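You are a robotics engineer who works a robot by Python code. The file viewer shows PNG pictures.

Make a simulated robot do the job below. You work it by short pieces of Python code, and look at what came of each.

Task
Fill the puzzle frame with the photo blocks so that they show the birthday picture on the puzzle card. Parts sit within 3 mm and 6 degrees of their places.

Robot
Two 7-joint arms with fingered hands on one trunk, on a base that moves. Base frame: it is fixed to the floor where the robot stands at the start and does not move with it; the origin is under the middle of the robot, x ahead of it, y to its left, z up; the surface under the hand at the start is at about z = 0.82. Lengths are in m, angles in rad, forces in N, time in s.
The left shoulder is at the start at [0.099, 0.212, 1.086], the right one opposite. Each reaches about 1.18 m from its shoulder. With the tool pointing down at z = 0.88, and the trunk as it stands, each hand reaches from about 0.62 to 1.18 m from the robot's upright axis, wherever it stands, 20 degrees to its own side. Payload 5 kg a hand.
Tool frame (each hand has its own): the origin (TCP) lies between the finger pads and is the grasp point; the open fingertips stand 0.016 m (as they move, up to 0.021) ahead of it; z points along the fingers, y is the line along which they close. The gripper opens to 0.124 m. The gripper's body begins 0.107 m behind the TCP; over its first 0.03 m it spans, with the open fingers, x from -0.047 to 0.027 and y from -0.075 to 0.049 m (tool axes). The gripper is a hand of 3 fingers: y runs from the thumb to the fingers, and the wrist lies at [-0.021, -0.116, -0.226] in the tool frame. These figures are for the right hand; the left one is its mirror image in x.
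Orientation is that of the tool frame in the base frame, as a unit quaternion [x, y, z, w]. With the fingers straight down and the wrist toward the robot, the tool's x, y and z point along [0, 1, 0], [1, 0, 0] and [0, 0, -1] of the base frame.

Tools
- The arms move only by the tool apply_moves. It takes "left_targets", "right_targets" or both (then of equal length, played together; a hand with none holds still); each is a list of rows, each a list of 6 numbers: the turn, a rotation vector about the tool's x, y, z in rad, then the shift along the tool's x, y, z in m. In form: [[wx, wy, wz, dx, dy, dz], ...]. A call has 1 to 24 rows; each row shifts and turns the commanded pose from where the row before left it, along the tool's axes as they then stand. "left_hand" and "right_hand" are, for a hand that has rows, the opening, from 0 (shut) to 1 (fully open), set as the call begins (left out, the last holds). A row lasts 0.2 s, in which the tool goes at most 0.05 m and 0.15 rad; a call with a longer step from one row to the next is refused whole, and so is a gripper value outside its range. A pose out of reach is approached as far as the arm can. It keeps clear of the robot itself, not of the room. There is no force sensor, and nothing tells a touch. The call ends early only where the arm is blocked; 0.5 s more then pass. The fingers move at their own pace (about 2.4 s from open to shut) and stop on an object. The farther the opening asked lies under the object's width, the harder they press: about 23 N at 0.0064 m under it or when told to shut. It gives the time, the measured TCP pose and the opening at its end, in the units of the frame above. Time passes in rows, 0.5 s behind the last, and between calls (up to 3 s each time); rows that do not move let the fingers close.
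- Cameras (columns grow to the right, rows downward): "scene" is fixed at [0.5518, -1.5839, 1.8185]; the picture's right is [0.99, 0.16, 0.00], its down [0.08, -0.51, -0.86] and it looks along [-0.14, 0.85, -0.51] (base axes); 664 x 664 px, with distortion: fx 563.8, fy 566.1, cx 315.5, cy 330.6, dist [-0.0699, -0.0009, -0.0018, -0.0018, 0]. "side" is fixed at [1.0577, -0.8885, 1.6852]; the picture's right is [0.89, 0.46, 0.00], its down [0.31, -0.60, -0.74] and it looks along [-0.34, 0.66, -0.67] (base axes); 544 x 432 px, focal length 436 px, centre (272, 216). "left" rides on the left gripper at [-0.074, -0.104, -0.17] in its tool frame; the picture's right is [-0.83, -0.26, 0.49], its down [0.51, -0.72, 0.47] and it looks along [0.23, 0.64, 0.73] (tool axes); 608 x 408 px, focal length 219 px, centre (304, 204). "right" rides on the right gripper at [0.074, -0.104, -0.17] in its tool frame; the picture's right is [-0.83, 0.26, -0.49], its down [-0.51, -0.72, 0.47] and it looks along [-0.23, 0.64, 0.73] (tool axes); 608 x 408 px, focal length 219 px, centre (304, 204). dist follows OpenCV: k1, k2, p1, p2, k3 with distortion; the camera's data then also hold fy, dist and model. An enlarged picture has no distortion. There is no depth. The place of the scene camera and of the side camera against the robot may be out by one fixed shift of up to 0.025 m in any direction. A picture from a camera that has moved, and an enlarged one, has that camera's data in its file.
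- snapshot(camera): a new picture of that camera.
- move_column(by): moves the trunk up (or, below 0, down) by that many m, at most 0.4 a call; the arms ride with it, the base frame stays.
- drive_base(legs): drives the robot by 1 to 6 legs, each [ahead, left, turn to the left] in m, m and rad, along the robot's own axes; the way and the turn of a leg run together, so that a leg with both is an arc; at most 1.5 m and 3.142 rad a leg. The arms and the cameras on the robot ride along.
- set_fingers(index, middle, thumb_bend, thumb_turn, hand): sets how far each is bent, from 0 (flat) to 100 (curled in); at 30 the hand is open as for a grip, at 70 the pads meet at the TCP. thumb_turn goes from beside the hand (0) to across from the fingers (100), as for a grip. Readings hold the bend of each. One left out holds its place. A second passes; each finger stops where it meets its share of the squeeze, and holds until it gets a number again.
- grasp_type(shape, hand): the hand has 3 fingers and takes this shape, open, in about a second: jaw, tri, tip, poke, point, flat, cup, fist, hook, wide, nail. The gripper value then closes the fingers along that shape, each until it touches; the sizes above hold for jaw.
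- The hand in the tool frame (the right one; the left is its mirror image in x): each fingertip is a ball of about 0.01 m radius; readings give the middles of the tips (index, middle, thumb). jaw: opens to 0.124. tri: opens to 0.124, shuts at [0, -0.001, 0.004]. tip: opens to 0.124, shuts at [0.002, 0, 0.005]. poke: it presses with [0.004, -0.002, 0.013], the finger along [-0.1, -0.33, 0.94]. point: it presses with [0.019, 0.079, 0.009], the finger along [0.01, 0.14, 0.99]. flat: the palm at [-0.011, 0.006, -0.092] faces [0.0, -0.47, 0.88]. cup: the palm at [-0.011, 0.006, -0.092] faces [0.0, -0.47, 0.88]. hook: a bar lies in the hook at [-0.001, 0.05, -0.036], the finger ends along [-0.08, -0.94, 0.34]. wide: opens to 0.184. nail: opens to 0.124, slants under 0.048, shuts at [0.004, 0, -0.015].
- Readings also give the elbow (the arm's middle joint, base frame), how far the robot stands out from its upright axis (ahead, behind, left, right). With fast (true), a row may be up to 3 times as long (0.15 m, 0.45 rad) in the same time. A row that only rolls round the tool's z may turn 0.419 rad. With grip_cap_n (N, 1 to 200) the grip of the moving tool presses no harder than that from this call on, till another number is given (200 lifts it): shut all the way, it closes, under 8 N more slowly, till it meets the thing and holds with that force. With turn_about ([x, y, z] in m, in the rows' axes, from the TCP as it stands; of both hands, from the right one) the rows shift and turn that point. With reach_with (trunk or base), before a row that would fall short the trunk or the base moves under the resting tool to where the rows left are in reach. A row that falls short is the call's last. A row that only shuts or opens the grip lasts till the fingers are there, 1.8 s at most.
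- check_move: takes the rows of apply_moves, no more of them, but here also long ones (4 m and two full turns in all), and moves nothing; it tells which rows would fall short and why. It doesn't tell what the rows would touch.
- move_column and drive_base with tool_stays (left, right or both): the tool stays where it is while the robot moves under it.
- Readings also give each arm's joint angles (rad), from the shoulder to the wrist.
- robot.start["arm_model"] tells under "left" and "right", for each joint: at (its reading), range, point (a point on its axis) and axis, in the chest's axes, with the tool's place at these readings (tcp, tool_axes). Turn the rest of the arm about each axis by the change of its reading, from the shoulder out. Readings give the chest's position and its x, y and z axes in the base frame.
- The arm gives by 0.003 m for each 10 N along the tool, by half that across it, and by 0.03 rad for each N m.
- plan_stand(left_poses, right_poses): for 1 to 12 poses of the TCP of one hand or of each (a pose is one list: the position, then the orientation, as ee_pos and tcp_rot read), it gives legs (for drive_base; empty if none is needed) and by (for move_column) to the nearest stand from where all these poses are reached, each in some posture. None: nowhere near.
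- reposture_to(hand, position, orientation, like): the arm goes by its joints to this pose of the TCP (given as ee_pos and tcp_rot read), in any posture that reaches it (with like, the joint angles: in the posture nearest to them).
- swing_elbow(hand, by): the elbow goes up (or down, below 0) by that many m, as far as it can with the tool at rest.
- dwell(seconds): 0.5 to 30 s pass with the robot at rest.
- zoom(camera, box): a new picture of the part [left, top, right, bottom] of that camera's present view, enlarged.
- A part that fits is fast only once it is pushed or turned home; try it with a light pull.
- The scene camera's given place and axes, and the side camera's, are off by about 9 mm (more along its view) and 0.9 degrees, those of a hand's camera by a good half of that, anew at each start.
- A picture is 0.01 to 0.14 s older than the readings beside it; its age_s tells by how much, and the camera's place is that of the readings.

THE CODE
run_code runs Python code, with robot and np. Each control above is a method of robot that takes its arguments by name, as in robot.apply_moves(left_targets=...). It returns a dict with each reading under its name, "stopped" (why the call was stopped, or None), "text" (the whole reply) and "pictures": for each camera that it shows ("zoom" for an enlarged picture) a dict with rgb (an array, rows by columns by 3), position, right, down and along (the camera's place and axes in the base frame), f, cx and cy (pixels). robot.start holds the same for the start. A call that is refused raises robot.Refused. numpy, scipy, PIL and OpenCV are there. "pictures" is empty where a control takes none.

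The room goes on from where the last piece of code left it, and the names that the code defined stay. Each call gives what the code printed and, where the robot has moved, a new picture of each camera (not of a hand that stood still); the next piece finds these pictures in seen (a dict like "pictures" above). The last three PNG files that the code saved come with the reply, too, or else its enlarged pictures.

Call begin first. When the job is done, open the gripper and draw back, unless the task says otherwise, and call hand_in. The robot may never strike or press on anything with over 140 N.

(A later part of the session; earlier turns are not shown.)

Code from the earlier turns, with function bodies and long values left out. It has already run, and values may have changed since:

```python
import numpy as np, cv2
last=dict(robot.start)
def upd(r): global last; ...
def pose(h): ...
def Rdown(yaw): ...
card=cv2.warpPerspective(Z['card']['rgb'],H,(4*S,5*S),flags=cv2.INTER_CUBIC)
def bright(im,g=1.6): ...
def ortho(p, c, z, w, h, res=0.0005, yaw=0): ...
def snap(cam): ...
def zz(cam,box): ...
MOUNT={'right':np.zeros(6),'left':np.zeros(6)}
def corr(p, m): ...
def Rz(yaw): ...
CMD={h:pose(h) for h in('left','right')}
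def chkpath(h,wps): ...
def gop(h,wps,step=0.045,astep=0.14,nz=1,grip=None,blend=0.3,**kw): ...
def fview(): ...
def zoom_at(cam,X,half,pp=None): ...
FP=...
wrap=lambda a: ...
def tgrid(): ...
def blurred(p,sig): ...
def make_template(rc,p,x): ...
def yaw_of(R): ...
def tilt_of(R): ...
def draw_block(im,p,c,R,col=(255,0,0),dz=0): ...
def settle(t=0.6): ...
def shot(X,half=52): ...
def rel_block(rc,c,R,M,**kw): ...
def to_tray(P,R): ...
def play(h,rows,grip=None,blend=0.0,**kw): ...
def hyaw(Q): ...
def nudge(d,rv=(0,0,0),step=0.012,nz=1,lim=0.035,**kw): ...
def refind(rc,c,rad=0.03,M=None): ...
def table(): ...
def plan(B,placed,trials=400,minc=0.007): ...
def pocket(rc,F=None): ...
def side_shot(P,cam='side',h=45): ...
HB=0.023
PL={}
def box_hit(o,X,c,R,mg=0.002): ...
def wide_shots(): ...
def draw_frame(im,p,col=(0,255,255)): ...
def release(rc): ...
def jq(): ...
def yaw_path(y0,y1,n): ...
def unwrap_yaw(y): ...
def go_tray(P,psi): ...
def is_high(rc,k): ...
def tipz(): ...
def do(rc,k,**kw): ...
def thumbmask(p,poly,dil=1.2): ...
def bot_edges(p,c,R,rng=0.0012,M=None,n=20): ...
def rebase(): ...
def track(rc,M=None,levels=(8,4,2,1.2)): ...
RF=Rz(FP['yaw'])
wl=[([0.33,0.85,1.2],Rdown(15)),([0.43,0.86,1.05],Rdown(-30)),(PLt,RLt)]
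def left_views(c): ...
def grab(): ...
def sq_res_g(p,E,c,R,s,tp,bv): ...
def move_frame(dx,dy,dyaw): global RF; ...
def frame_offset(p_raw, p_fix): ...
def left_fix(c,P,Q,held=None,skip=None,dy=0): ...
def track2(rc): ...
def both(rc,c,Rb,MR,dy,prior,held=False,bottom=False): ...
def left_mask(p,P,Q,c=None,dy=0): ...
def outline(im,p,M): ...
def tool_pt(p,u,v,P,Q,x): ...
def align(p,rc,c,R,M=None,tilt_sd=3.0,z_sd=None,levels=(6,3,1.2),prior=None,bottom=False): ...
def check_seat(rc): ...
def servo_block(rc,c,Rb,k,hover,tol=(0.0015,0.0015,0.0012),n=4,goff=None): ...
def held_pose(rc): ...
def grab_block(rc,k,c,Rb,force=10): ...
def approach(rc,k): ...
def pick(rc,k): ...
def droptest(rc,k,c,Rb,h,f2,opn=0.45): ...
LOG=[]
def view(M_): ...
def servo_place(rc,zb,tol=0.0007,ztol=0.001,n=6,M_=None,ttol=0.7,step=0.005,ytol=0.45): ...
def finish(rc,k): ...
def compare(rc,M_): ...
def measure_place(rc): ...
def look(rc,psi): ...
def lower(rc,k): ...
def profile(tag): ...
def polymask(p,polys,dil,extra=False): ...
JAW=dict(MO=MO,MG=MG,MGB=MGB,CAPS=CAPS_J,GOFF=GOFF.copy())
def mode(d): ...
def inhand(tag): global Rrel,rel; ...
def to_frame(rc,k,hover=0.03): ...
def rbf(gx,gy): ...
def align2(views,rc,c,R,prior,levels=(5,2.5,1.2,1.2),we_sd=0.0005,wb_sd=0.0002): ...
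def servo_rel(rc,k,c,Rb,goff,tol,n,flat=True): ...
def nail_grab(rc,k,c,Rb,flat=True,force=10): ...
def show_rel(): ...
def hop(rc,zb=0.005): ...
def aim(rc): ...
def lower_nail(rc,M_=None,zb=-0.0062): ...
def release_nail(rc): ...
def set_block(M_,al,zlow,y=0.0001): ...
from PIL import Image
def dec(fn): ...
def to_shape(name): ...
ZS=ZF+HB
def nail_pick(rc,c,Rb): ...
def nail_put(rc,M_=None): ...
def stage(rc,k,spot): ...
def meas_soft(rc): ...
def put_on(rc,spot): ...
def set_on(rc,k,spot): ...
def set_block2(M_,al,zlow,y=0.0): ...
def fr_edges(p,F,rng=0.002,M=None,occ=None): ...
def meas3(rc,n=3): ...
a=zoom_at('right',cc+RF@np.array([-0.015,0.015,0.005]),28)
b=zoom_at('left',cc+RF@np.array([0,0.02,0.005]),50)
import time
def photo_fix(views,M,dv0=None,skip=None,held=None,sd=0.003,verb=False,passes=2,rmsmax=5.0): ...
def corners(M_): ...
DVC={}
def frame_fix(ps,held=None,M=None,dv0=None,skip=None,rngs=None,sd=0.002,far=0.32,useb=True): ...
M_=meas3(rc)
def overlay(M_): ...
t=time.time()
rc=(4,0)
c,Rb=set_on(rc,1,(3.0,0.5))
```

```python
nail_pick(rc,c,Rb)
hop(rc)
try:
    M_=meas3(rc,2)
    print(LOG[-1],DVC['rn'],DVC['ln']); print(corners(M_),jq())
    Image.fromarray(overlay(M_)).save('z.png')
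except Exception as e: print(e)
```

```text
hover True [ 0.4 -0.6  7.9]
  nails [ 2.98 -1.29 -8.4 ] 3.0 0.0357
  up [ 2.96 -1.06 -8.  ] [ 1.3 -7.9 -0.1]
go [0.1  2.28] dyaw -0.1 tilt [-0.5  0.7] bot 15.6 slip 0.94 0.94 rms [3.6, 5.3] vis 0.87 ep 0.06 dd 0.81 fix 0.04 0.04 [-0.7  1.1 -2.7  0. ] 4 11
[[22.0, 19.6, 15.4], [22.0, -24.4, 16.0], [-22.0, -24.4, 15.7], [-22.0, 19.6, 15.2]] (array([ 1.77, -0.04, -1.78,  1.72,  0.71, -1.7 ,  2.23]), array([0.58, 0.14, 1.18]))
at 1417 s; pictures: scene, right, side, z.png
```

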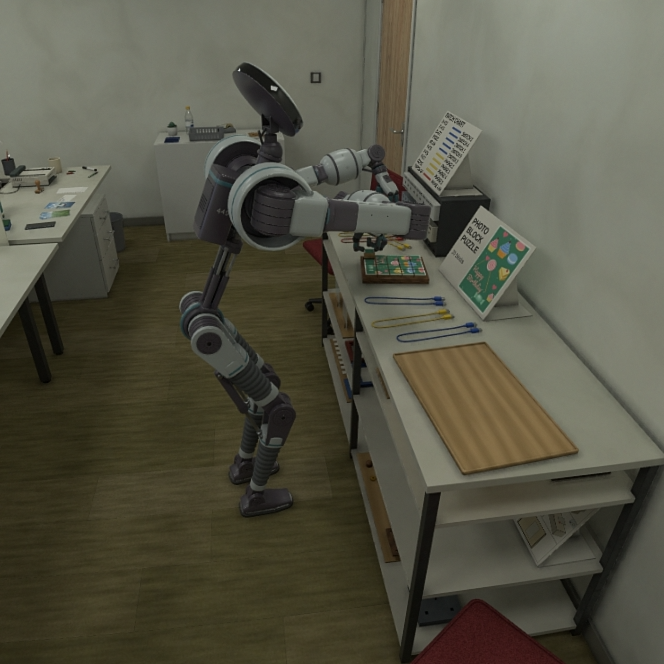

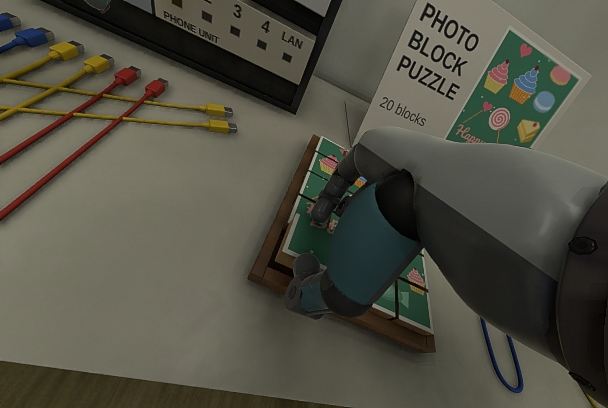

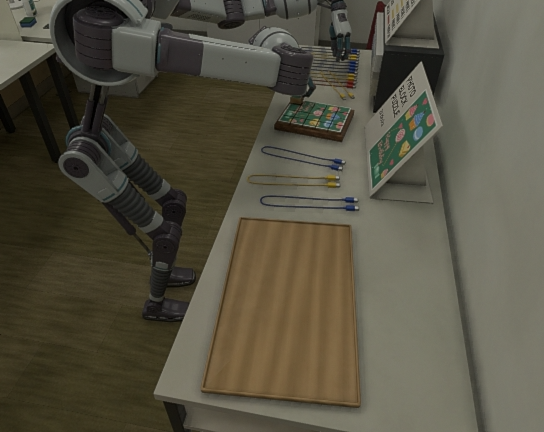

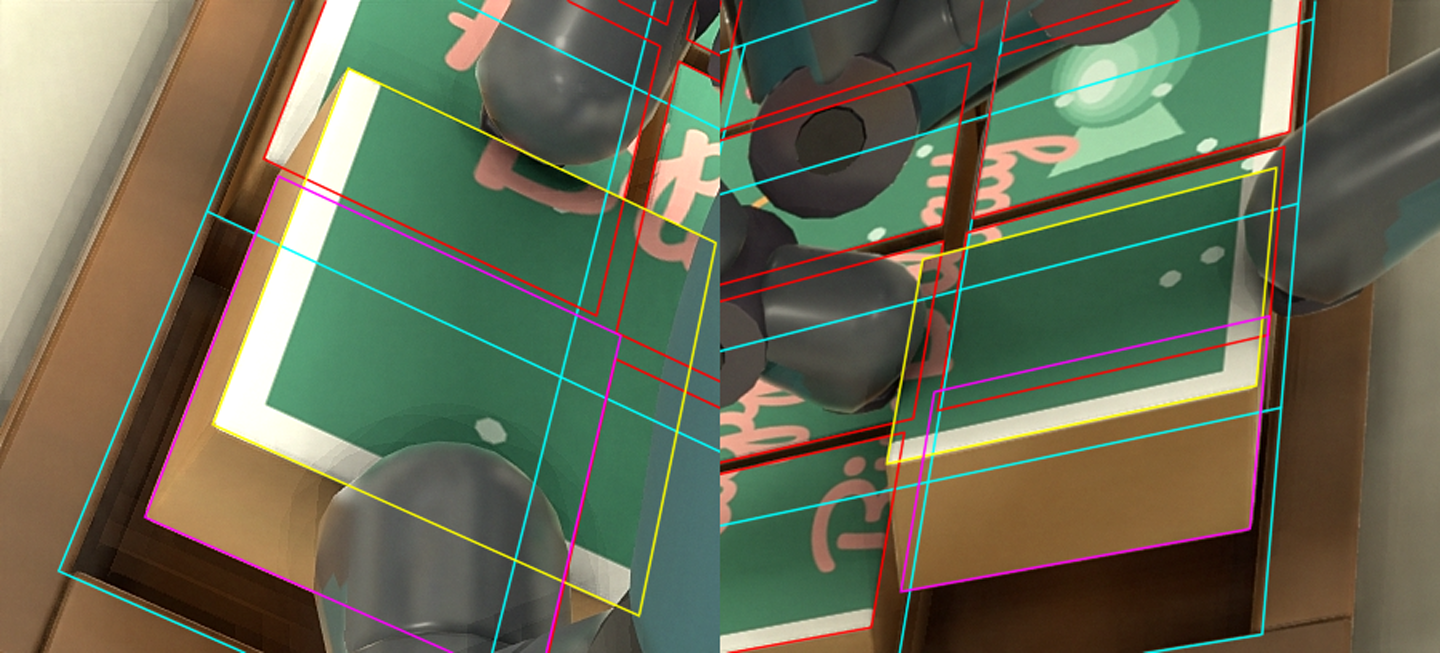

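```python
t=time.time()
print(nail_put(rc,M_),time.time()-t)
```

```text
Traceback (most recent call last):
  File "code123", line 2, in <module>
    print(nail_put(rc,M_),time.time()-t)
          ~~~~~~~~^^^^^^^
  File "code95", line 3, in nail_put
    M_,ok=lower_nail(rc,M_)
          ~~~~~~~~~~^^^^^^^
  File "code81", line 10, in lower_nail
    nudge(M_['e']*0.5+[0,0,FP['zr']-0.0022-M_['bot']],step=0.0015);settle(0.5);M2=measure_place(rc)
                                                                                  ~~~~~~~~~~~~~^^^^
  File "code68", line 21, in measure_place
    Image.fromarray(view(M_)).save('z.png');raise Exception('doubtful measure '+LOG[-1])
                                            ^^^^^^^^^^^^^^^^^^^^^^^^^^^^^^^^^^^^^^^^^^^^
Exception: doubtful measure go [ 0.34 -1.21] dyaw -0.3 tilt [ 0.9 -5.3] bot -1.8 slip 0.43 5.11 rms [3.5, 5.2] vis 0.87 ep 0.03 dd 0.52 fix 0.04 0.04 [-1.   1.6 -1.5  0. ]
at 1431 s; pictures: scene, right, side, z.png
```

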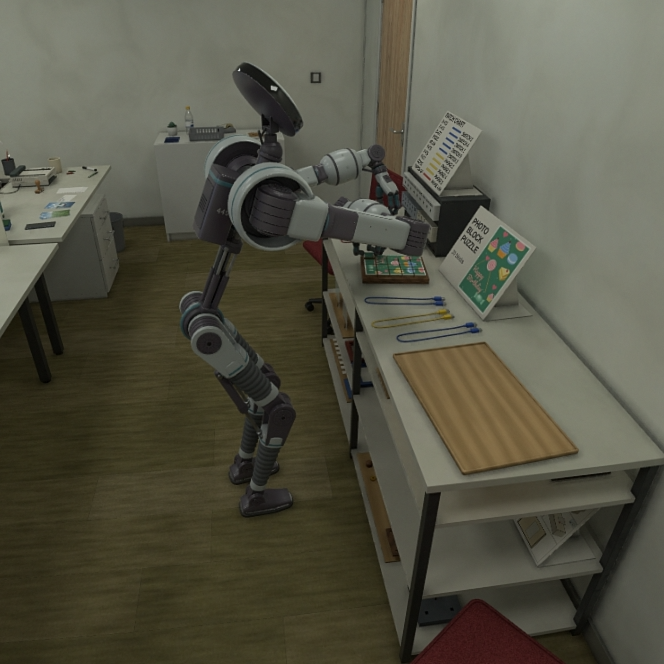

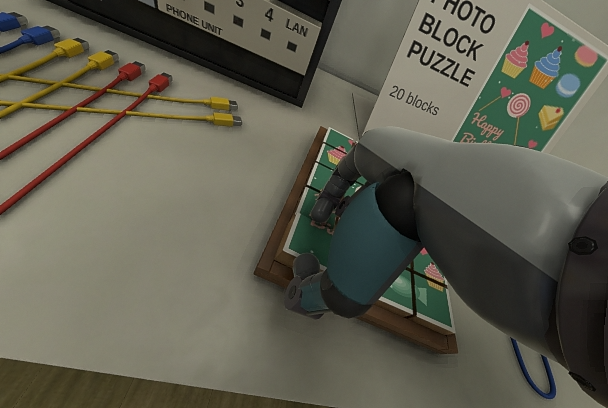

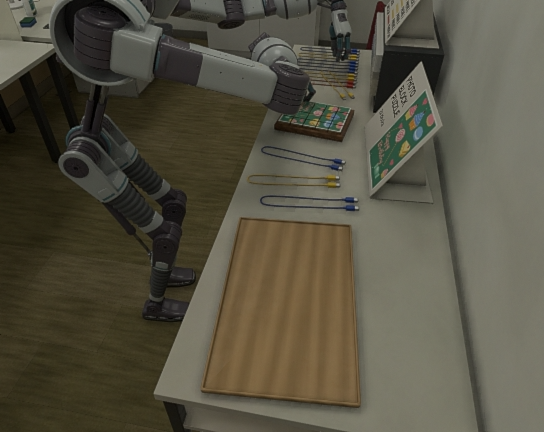

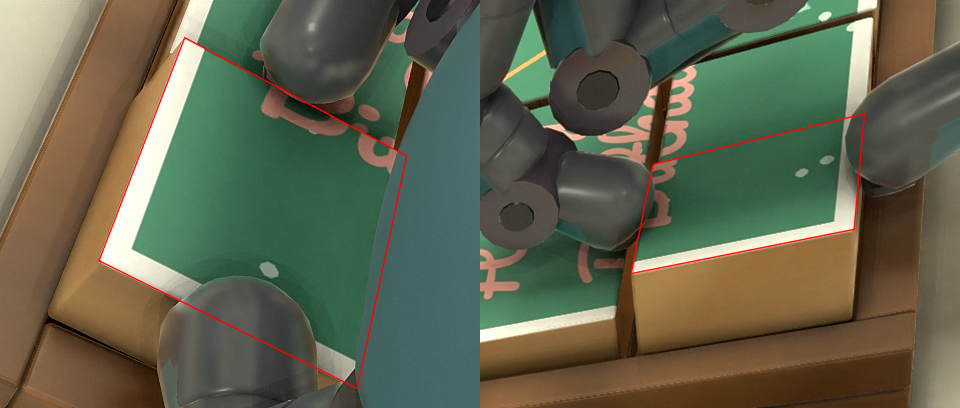

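```python
for l in LOG[-5:]: print(l)
print(jq())
M_=meas3(rc); print(LOG[-1],*show_rel()); print(corners(M_))
Image.fromarray(overlay(M_)).save('z.png')
```

```text
go [-0.58 -1.05] dyaw 0.2 tilt [ 0.2 -0.4] bot 2.0 slip 0.12 0.04 rms [3.9, 5.6] vis 0.87 ep -0.01 dd 0.34 fix 0.04 0.04 [-0.3  0.5 -1.3 -0. ]
go [ 0.38 -0.04] dyaw -0.8 tilt [0.1 0.3] bot 2.5 slip 0.51 1.01 rms [4.0, 5.5] vis 0.87 ep -0.01 dd 0.54 fix 0.03 0.04 [ 1.   1.4 -1.   0. ]
go [0.38 0.73] dyaw -0.3 tilt [0.2 0.3] bot 2.5 slip 0.23 0.09 rms [4.0, 5.5] vis 0.87 ep -0.08 dd 0.29 fix 0.02 0.04 [-0.3  0.9 -0.5  0.1]
go [0.24 0.34] dyaw -0.3 tilt [ 0.2 -0.2] bot 2.5 slip 0.17 0.09 rms [3.7, 5.5] vis 0.87 ep 0.05 dd 0.48 fix 0.05 0.04 [-0.9  1.9 -1.   0. ]
go [ 0.34 -1.21] dyaw -0.3 tilt [ 0.9 -5.3] bot -1.8 slip 0.43 5.11 rms [3.5, 5.2] vis 0.87 ep 0.03 dd 0.52 fix 0.04 0.04 [-1.   1.6 -1.5  0. ]
(array([ 1.66, -0.  , -1.73,  1.72,  0.6 , -1.7 ,  2.18]), array([0.57, 0.13, 1.13]))
go [ 0.33 -1.2 ] dyaw -0.3 tilt [ 0.9 -5.3] bot -1.9 slip 0.02 0.01 rms [3.5, 5.2] vis 0.87 ep 0.04 dd 0.57 fix 0.04 0.04 [-1.   1.6 -1.5  0. ] [ 2.63 -0.54 -7.46] [ 0.8 -4.9  0.2]
[[21.7, 23.2, 0.1], [21.8, -20.6, -4.0], [-22.2, -20.8, -3.9], [-22.3, 23.0, 0.3]]
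at 1431 s; pictures: z.png
```

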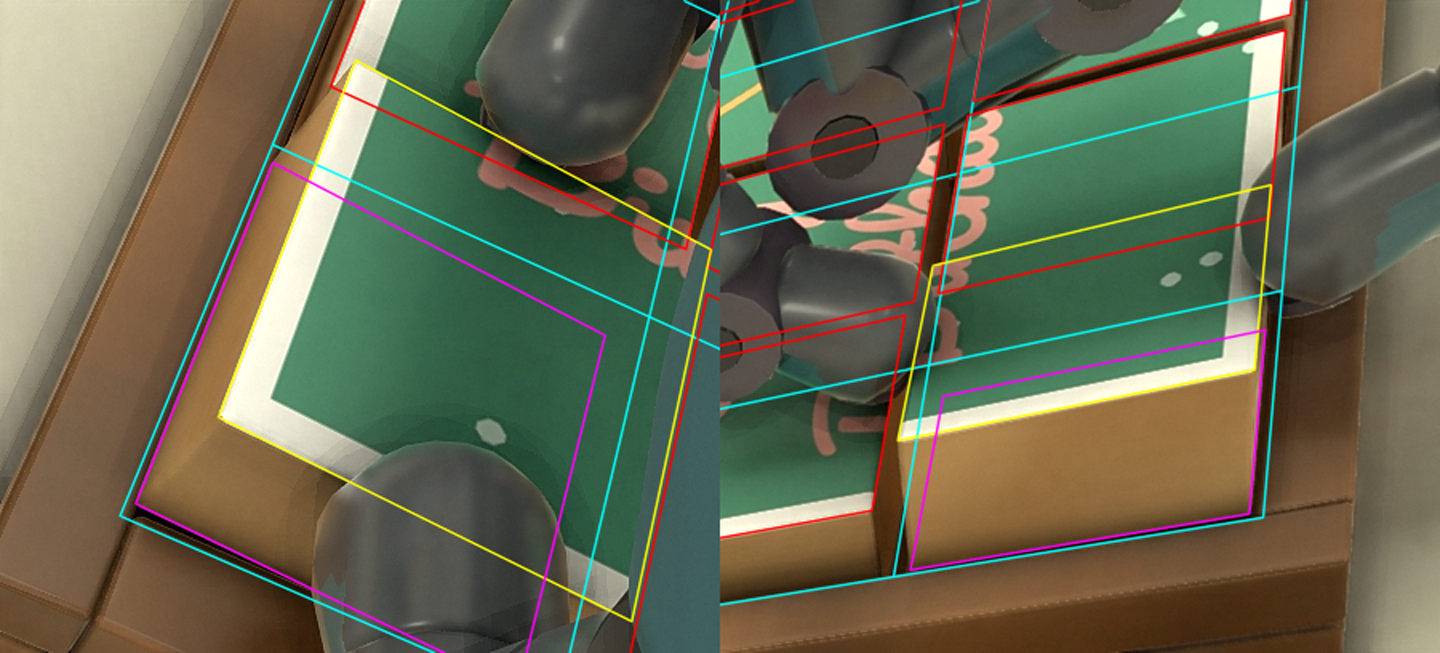

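```python
nudge(RF@np.array([0.0002,0,0])+[0,0,0.0012],step=0.001); settle(0.5)
M_=meas3(rc); print(LOG[-1],*show_rel()); print(corners(M_))
Image.fromarray(view(M_)).save('z.png')
```

```text
go [ 0.28 -0.91] dyaw -0.8 tilt [ 0.3 -4.7] bot -1.5 slip 0.33 0.96 rms [3.3, 5.3] vis 0.87 ep 0.04 dd 0.71 fix 0.04 0.04 [-0.5  1.1 -1.4  0. ] [ 2.38 -0.64 -7.27] [ 0.3 -5.5 -0.4]
[[21.6, 23.1, 0.5], [22.1, -20.8, -3.1], [-21.9, -21.2, -3.4], [-22.4, 22.6, 0.2]]
at 1433 s; pictures: scene, side, z.png
```

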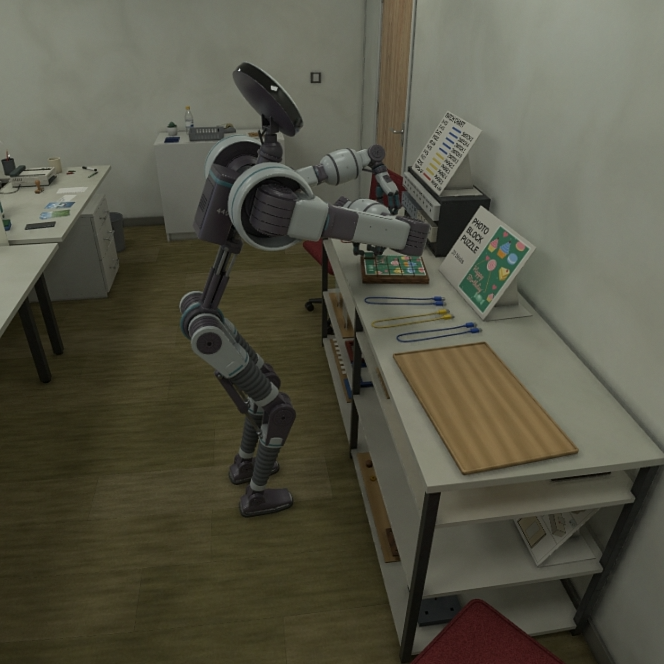

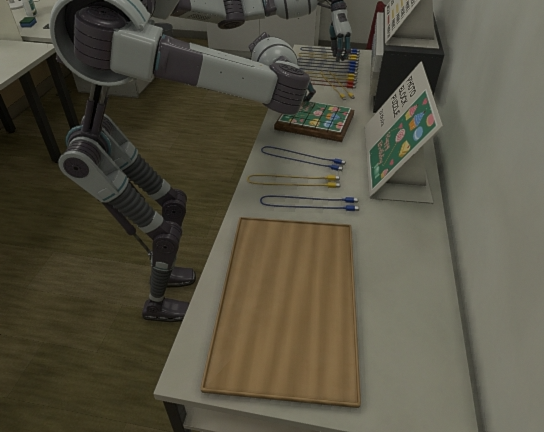

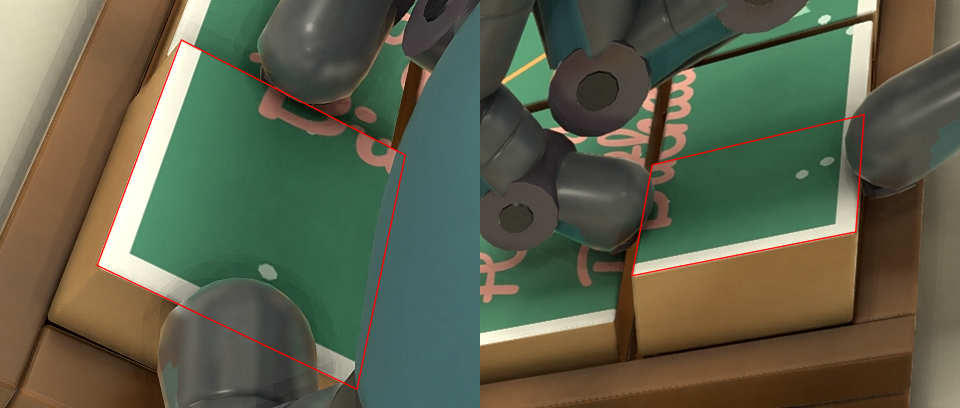

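```python
M_=set_block2(M_,4.7,-0.0027,0.0); print(corners(M_))
cs=np.array(corners(M_))
if cs[:,1].max()<22.45 and np.abs(cs[:,0]).max()<22.7:
    M_=set_block2(M_,3.0,-0.0042,0.0); print(corners(M_))
Image.fromarray(view(M_)).save('z.png')
```

```text
4.7 go [0.35 0.49] dyaw -0.7 tilt [ 0.1 -3.5] bot -1.8 slip 0.17 1.23 rms [3.4, 5.2] vis 0.87 ep -0.08 dd 0.61 fix 0.02 0.04 [-0.3  1.  -1.1  0. ] [ 2.32 -0.8  -7.31] [ 0.4 -6.7 -0.9]
[[21.5, 21.7, -0.3], [22.0, -22.3, -3.0], [-22.0, -22.7, -3.3], [-22.5, 21.2, -0.6]]
3.0 go [-0.07  0.36] dyaw -0.6 tilt [ 0.3 -1.5] bot -2.4 slip 0.19 1.57 rms [3.4, 4.9] vis 0.87 ep -0.02 dd 0.48 fix 0.02 0.04 [ 0.1  1.  -1.5  0. ] [ 2.2  -0.84 -7.17] [ 0.4 -8.2 -1.3]
[[22.0, 21.7, -1.8], [22.3, -22.2, -3.0], [-21.6, -22.6, -2.9], [-22.0, 21.4, -1.8]]
at 1435 s; pictures: scene, side, z.png
```

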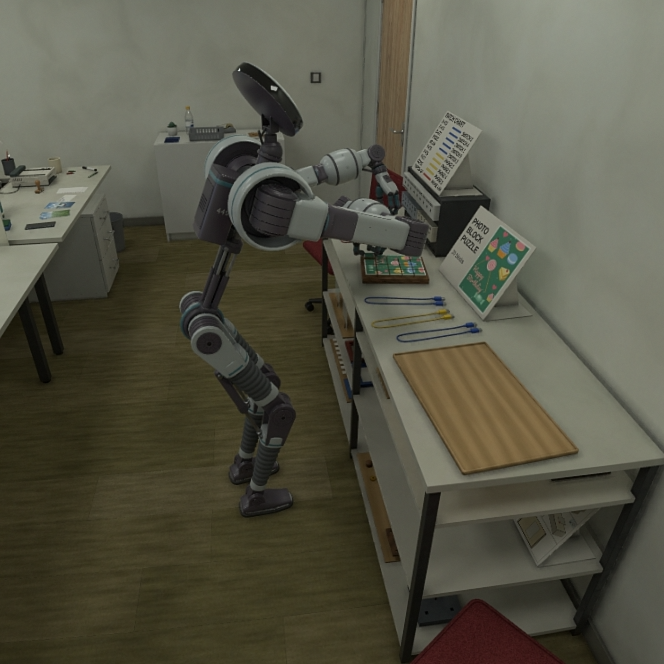

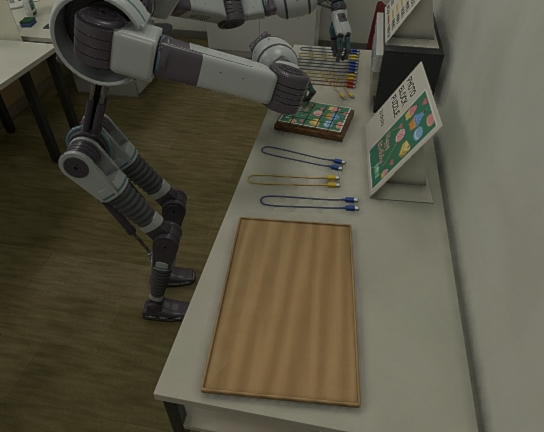

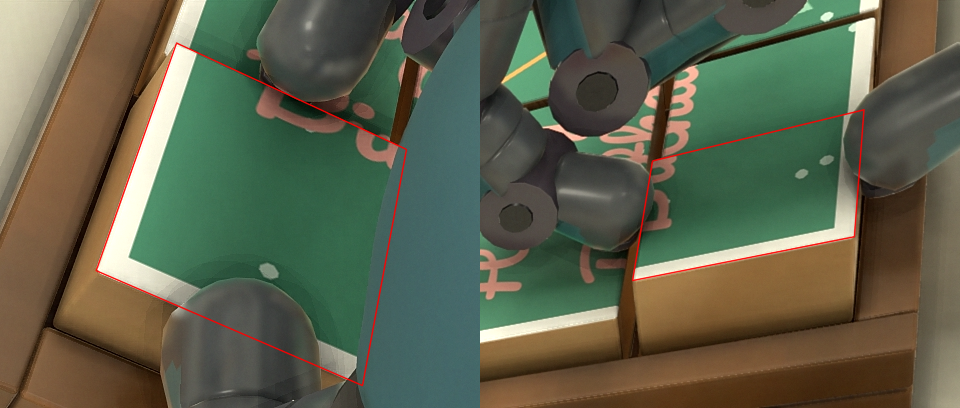

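```python
M_=set_block2(M_,0.3,-0.0062,0.0002); print(corners(M_))
cs=np.array(corners(M_)); v=view(M_)
if cs[:,2].max()<-4 and np.abs(tilt_of(M_['R'])).max()<2.5:
    good,im=release_nail(rc); print(good); v=np.hstack([v,im[:,60:520]])
Image.fromarray(v).save('z.png')
```

```text
0.3 go [-0.37  0.06] dyaw -0.1 tilt [ 0.1 -0.4] bot -5.9 slip 0.13 0.16 rms [3.3, 5.1] vis 0.87 ep 0.03 dd 0.61 fix 0.04 0.03 [ 0.3  0.2 -1.   0. ] [ 2.15 -0.78 -7.06] [ 0.4 -8.3 -1.3]
[[22.5, 21.8, -5.8], [22.5, -22.2, -6.1], [-21.5, -22.1, -6.1], [-21.5, 21.9, -5.7]]
  SEAT (4, 0) off [ 0.6  -0.63  0.03] dyaw 0.02 tilt [ 0.05 -0.  ] [(1.5, 0.93), (1.8, 0.91)] (0.03, 0.04, array([-1.3,  0.7, -1.5,  0.1]))
True
at 1442 s; pictures: scene, right, side, z.png
```

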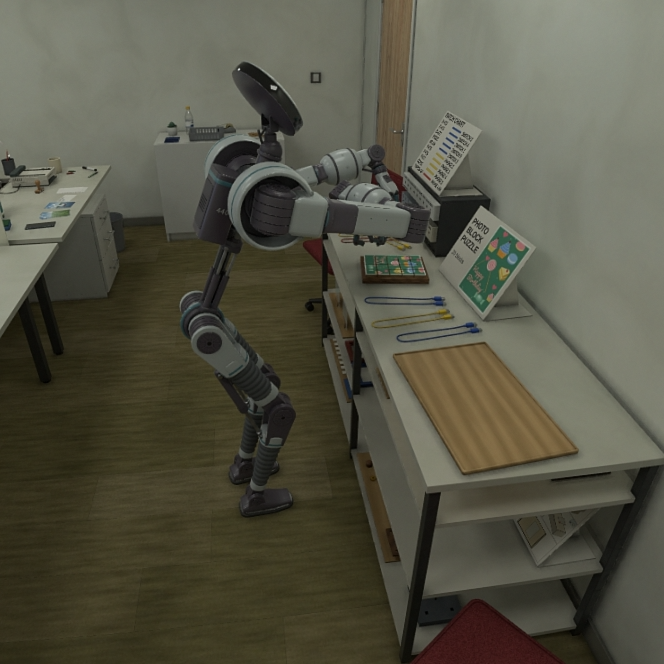

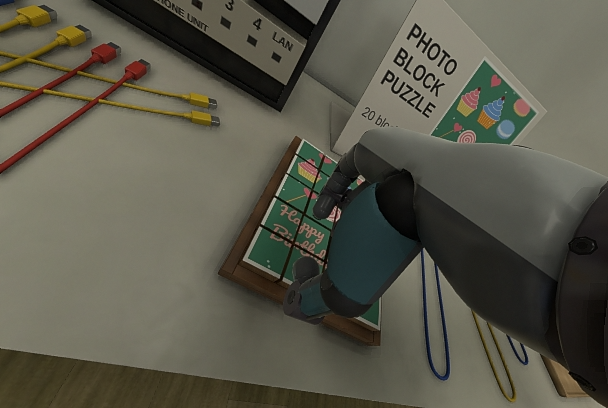

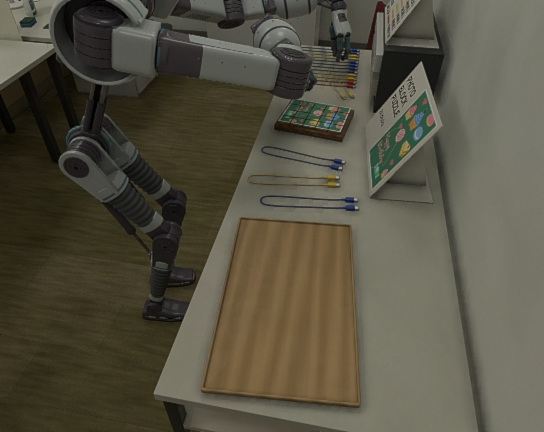

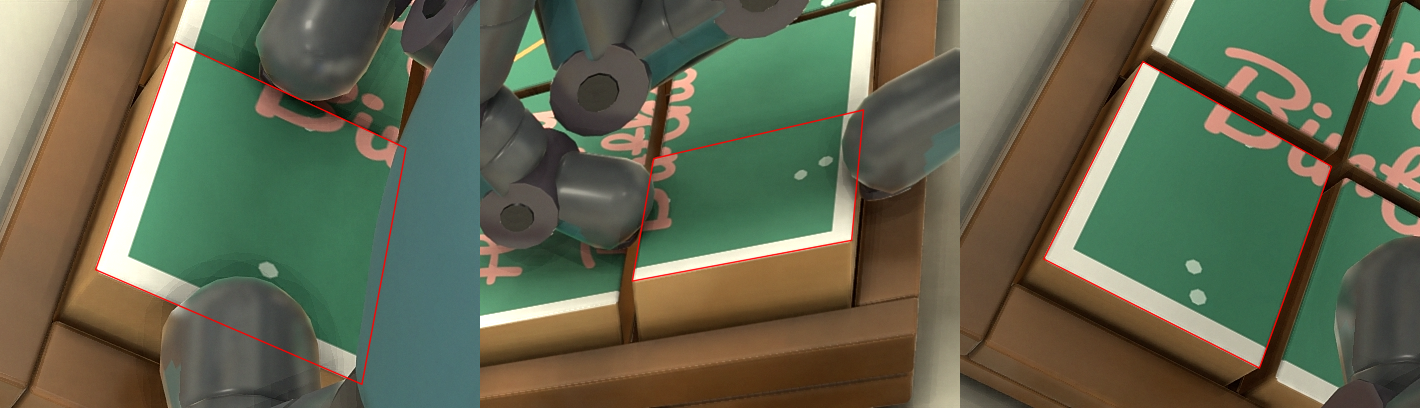

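```python
P,Q=CMD['right']
gop('right',[([P[0],P[1],0.96],Q),([0.55,0.38,0.97],Rdown(FP['yaw']))],step=0.03)
upd(robot.grasp_type(shape='jaw',hand='right')); mode(JAW)
play('right',[[0]*6]*2,grip=1.0); settle()
F0=np.array([FP['x'],FP['y'],ZS])
pw=zoom_at('right',F0,150)
print(dec(ortho)); print(card.shape)
o=ortho(pw,F0[:2],ZS,0.23,0.28,res=0.0004,yaw=FP['yaw'])
print(np.shape(o))
o=bright(o); h=o.shape[0]
cd=cv2.resize(np.asarray(card).astype(np.uint8),(int(card.shape[1]*h/card.shape[0]),h))
Image.fromarray(np.hstack([o,bright(cd)])).save('z.png')
```

```text
a=np.radians(yaw); up=np.array([np.cos(a),np.sin(a),0]); rt=np.array([np.sin(a),-np.cos(a),0]); W=int(round((w/res))); Hh=int(round((h/res))); _u=np.meshgrid(np.arange(W),np.arange(Hh)); u=_u0; v=_u1; X=((np.array([c[0],c[1],z])+(((u-(W/2))*res)[(Ellipsis, None)]*rt))+((((Hh/2)-v)*res)[(Ellipsis, None)]*up)); uv=proj(p,X.reshape(-1,3)).reshape(Hh,W,2).astype(np.float32); return cv2.remap(p['rgb'],uv[(Ellipsis, 0)],uv[(Ellipsis, 1)],cv2.INTER_CUBIC);
(800, 640, 3)
(700, 575, 3)
at 1446 s; pictures: scene, right, side, z.png
```

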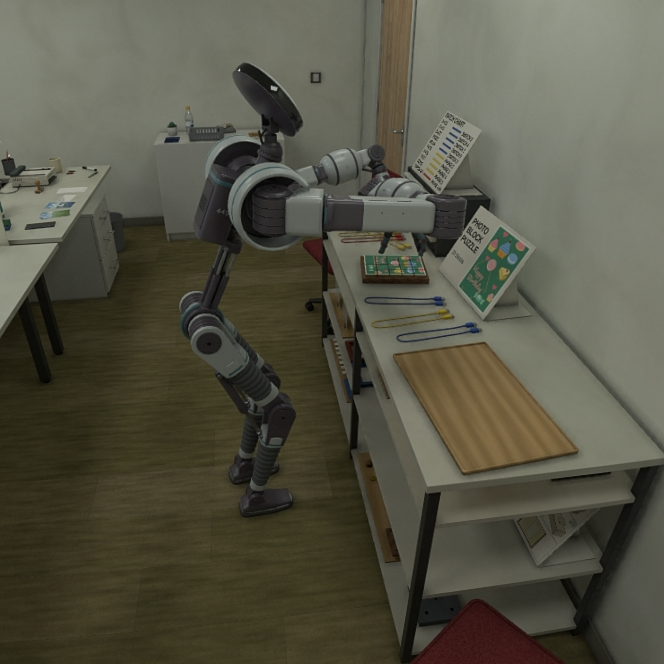

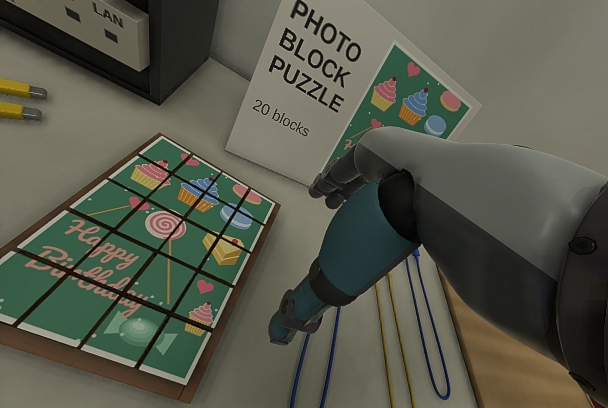

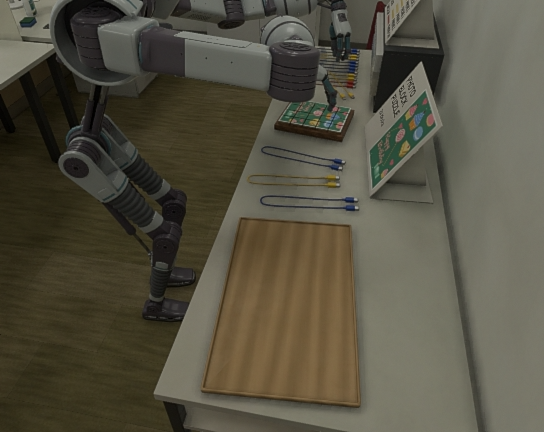

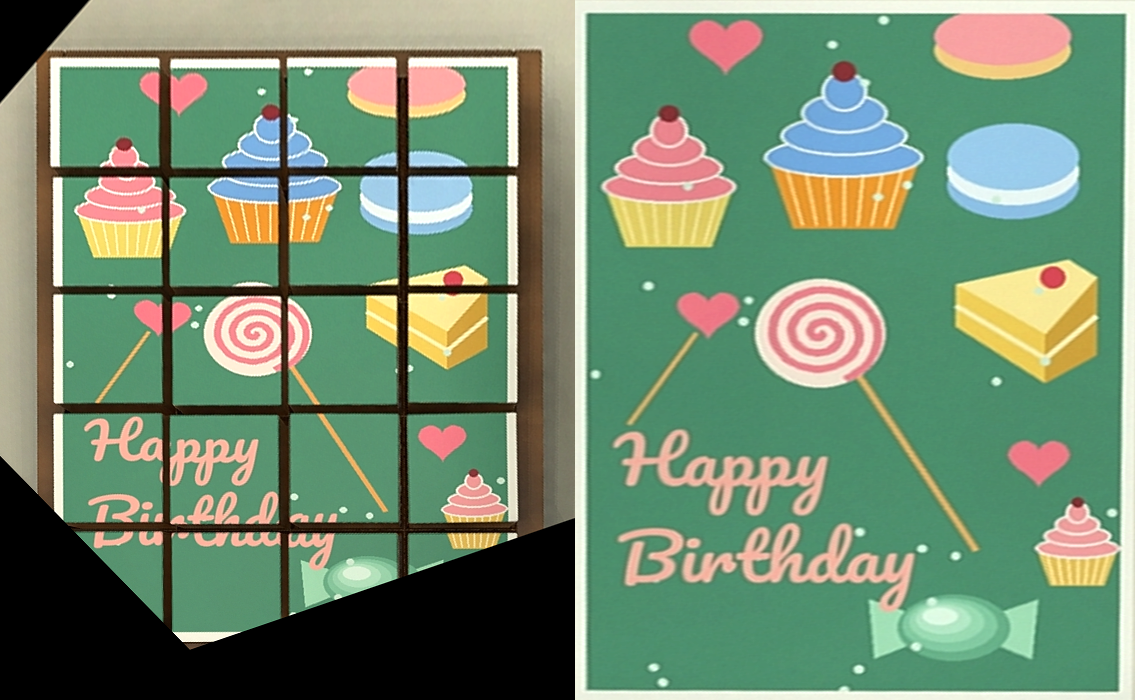

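```python
P,Q=CMD['right']
gop('right',[([0.52,0.40,0.99],Rdown(FP['yaw']))],step=0.03); settle()
pr=corr(snap('right'),MOUNT['right']); pl=corr(snap('left'),MOUNT['left'])
VR={k:zoom_at('right',PL[k][0],60,pr) for k in PL}; VL={k:zoom_at('left',PL[k][0],55,pl) for k in PL}
sel=[(0,1),(1,3),(2,1),(3,0),(4,2),(3,3),(1,1)]
dr,ir,_,_=photo_fix([VR[k] for k in sel],None,sd=0.005); dl,il,_,_=photo_fix([VL[k] for k in sel],None,sd=0.005)
print(ir,il)
for k in sorted(PL):
    c0=pocket(k)+[0,0,ZS]
    c2,R2,q=align2([(corr(VR[k],dr),None,False),(corr(VL[k],dl),None,False)],k,c0,RF,(3,3,5,8,8,3))
    print(k,'off',np.round((c2-c0)@RF*1000,1),'dyaw %.1f'%wrap(yaw_of(R2)-FP['yaw']),'tilt',np.round(tilt_of(R2),1),[(d['rms'],d['vis']) for d in q])
Image.fromarray(np.hstack([bright(zoom_at('right',F0,170,pr)['rgb']),bright(zoom_at('left',F0,130,pl)['rgb'])])).save('z.png')
```

```text
{'n': 20, 'med': 0.05} {'n': 20, 'med': 0.04}
(0, 0) off [ 0.2  0.4 -0.1] dyaw -0.2 tilt [ 0.2 -0. ] [(1.9, 0.91), (2.0, 0.89)]
(0, 1) off [-0.4 -0.4 -0. ] dyaw 0.0 tilt [0.1 0.1] [(1.9, 0.89), (1.8, 0.87)]
(0, 2) off [ 0.   0.6 -0. ] dyaw 0.1 tilt [ 0.1 -0.1] [(1.7, 0.89), (1.6, 0.87)]
(0, 3) off [-0.1 -0.6  0.1] dyaw 0.1 tilt [ 0.1 -0.2] [(1.5, 0.89), (1.4, 0.87)]
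(1, 0) off [-0.2 -0.6 -0. ] dyaw 0.0 tilt [ 0. -0.] [(1.7, 0.91), (2.1, 0.89)]
(1, 1) off [-0.4  0.4  0. ] dyaw -0.0 tilt [ 0.1 -0. ] [(1.6, 0.91), (2.2, 0.87)]
(1, 2) off [0. 0. 0.] dyaw 0.0 tilt [ 0. -0.] [(1.7, 0.91), (2.0, 0.87)]
(1, 3) off [ 0.1 -0.4  0. ] dyaw 0.2 tilt [ 0.  -0.1] [(1.5, 0.89), (1.4, 0.87)]
(2, 0) off [ 0.5 -0.6  0. ] dyaw 0.1 tilt [ 0.  -0.1] [(0.9, 0.93), (1.5, 0.89)]
(2, 1) off [-0.3 -0.7 -0. ] dyaw 0.0 tilt [-0.  0.] [(1.1, 0.93), (1.5, 0.89)]
(2, 2) off [-0.2  0.4 -0. ] dyaw 0.1 tilt [ 0.  -0.1] [(1.0, 0.93), (1.5, 0.87)]
(2, 3) off [ 0.5 -0.2  0. ] dyaw -0.2 tilt [-0.  -0.1] [(1.3, 0.93), (1.5, 0.87)]
(3, 0) off [ 0.3 -0.6 -0. ] dyaw 0.2 tilt [ 0.  -0.1] [(1.0, 0.93), (1.7, 0.91)]
(3, 1) off [-0.5  0.4 -0. ] dyaw 0.1 tilt [-0.  0.] [(0.7, 0.93), (1.4, 0.89)]
(3, 2) off [ 0.1 -0.1 -0. ] dyaw -0.2 tilt [0. 0.] [(0.9, 0.93), (1.4, 0.87)]
(3, 3) off [ 0.1 -0.1  0. ] dyaw 0.9 tilt [0.1 0. ] [(1.4, 0.93), (1.9, 0.87)]
(4, 0) off [ 0.6 -0.6  0. ] dyaw 0.0 tilt [ 0. -0.] [(1.5, 0.93), (1.9, 0.91)]
(4, 1) off [ 0.  -0.2  0. ] dyaw 0.1 tilt [0. 0.] [(0.9, 0.93), (1.3, 0.91)]
(4, 2) off [-0.3  0.4  0. ] dyaw 0.1 tilt [-0.   0.1] [(0.8, 0.93), (1.0, 0.91)]
(4, 3) off [-0.4  0.1  0. ] dyaw -0.0 tilt [-0.1  0. ] [(1.0, 0.93), (1.2, 0.89)]
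at 1448 s; pictures: scene, right, side, z.png
```

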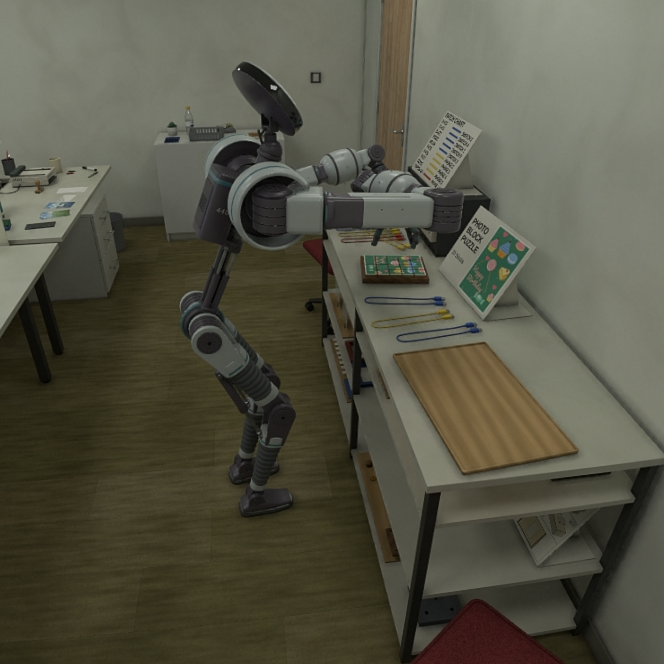

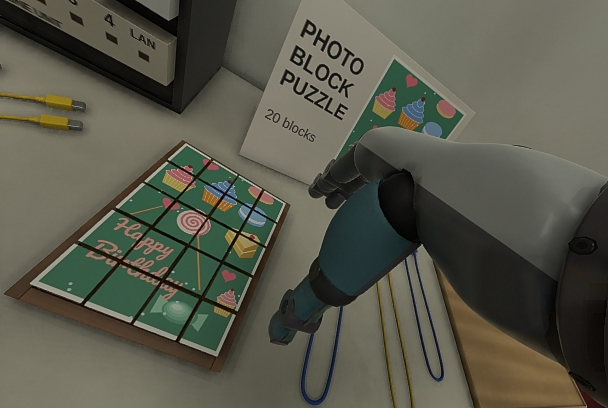

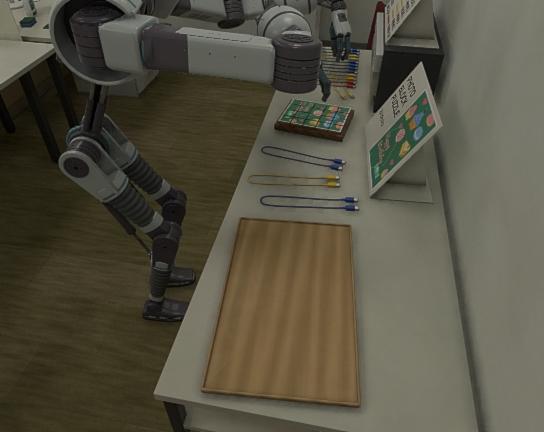

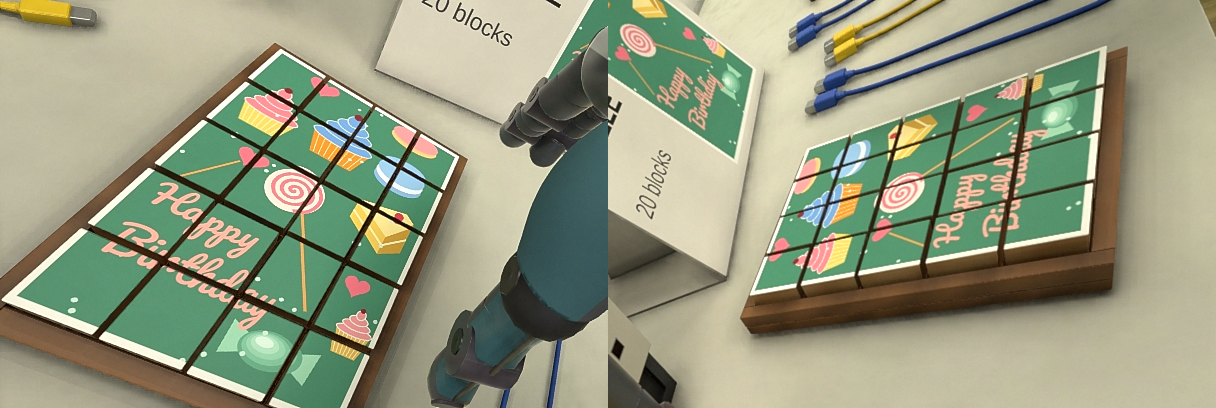

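```python
print(wl if 'wl' in globals() else None, pose('left')[0], hyaw(pose('left')[1]))
Pl,Ql=CMD['left']; yl=hyaw(Ql)
wps=[([0.43,0.86,1.05],Rz(-30-yl)@Ql),([0.33,0.85,1.2],Rz(15-yl)@Ql)]
print(chkpath('left',wps))
gop('left',wps,step=0.025,astep=0.08)
play('left',[[0]*6]*2,grip=1.0)
wr=[([0.52,0.36,1.08],Rdown(FP['yaw'])),([0.56,0.10,1.12],Rdown(FP['yaw']))]
print(chkpath('right',wr))
gop('right',wr,step=0.03,grip=1.0)
settle(1.0)
print(pose('left')[0],pose('right')[0],last['left_grip_width'],last['right_grip_width'])
a=zz('side',[230,30,450,230]); b=zz('scene',[320,190,560,400])
h=480
Image.fromarray(np.hstack([bright(cv2.resize(x['rgb'],(int(x['rgb'].shape[1]*h/x['rgb'].shape[0]),h))) for x in (a,b)])).save('z.png')
```

```text
[([0.33, 0.85, 1.2], array([[-0.2588,  0.9659,  0.    ],
       [ 0.9659,  0.2588,  0.    ],
       [ 0.    ,  0.    , -1.    ]])), ([0.43, 0.86, 1.05], array([[ 0.5  ,  0.866,  0.   ],
       [ 0.866, -0.5  ,  0.   ],
       [ 0.   ,  0.   , -1.   ]])), (array([0.465, 0.85 , 0.945]), array([[ 0.682 ,  0.7314,  0.    ],
       [ 0.7314, -0.682 ,  0.    ],
       [ 0.    ,  0.    , -1.    ]]))] [0.466  0.8504 0.9447] -42.97088663412685
every row is in reach
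left fingertips at the last pose, as now bent (base frame): [[0.352, 0.848, 1.197], [0.346, 0.871, 1.197], [0.306, 0.844, 1.198]]
right hand would fall short: row 8, 9 (row 8: joint 4 at its end (1 is at the shoulder); short by 0.011 m and 0.0 rad; the last pose is in reach with the trunk moved by -0.15 m; with reach_with the robot looks for a place from which the rows are in reach)
right fingertips at the last pose, as now bent (base frame): [[0.63, 0.12, 1.119], [0.633, 0.095, 1.118], [0.489, 0.092, 1.121]]
Traceback (most recent call last):
  File "code130", line 9, in <module>
    gop('right',wr,step=0.03,grip=1.0)
    ~~~^^^^^^^^^^^^^^^^^^^^^^^^^^^^^^^
  File "code22", line 34, in gop
    if not t.startswith('every'): raise Short('check: '+t)
                                  ^^^^^^^^^^^^^^^^^^^^^^^^
Short: check: right hand would fall short: row 8, 9 (row 8: joint 4 at its end (1 is at the shoulder); short by 0.011 m and 0.0 rad; the last pose is in reach with the trunk moved by -0.15 m; with reach_with the robot looks for a place from which the rows are in reach)
right fingertips at the last pose, as now bent (base frame): [[0.63, 0.12, 1.119], [0.633, 0.095, 1.118], [0.489, 0.092, 1.121]]
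at 1454 s; pictures: scene, left, side
```

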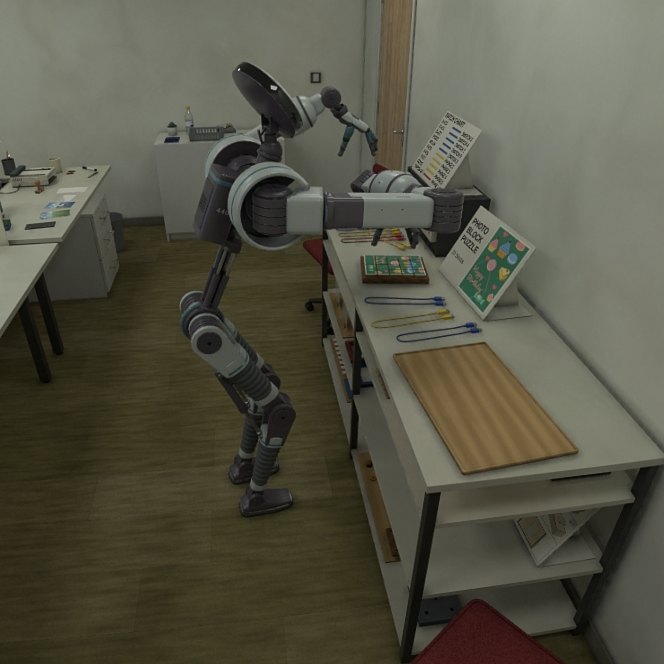

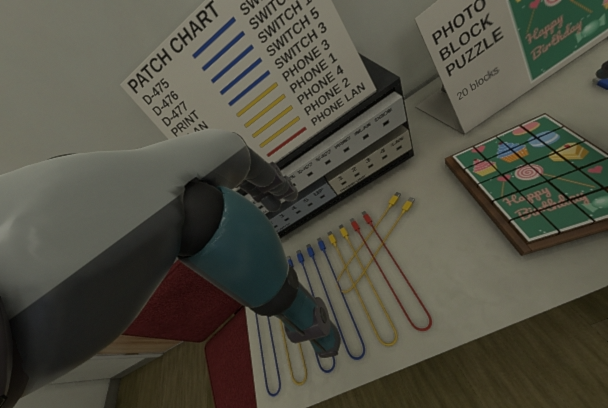

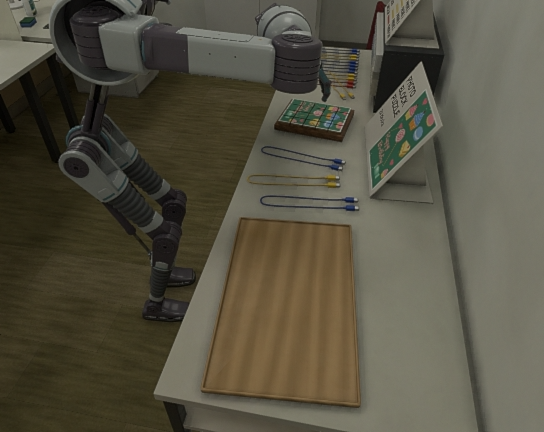

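```python
wr=[([0.55,0.36,1.06],Rdown(FP['yaw'])),([0.63,0.20,1.07],Rdown(FP['yaw'])),([0.71,-0.02,1.07],Rdown(FP['yaw']))]
print(chkpath('right',wr))
gop('right',wr,step=0.03,grip=1.0)
settle(1.0)
print(pose('left')[0],pose('right')[0],last['left_grip_width'],last['right_grip_width'])
a=zz('side',[230,30,450,230]); b=zoom_at('left',F0,120)
h=480
Image.fromarray(np.hstack([bright(cv2.resize(x['rgb'],(int(x['rgb'].shape[1]*h/x['rgb'].shape[0]),h))) for x in (a,b)])).save('z.png')
```

```text
every row is in reach
right fingertips at the last pose, as now bent (base frame): [[0.78, -0.001, 1.069], [0.783, -0.025, 1.068], [0.639, -0.029, 1.071]]
[0.3284 0.8506 1.203 ] [ 0.7103 -0.0186  1.0738] 0.1219 0.1191
at 1459 s; pictures: scene, right, side, z.png
```

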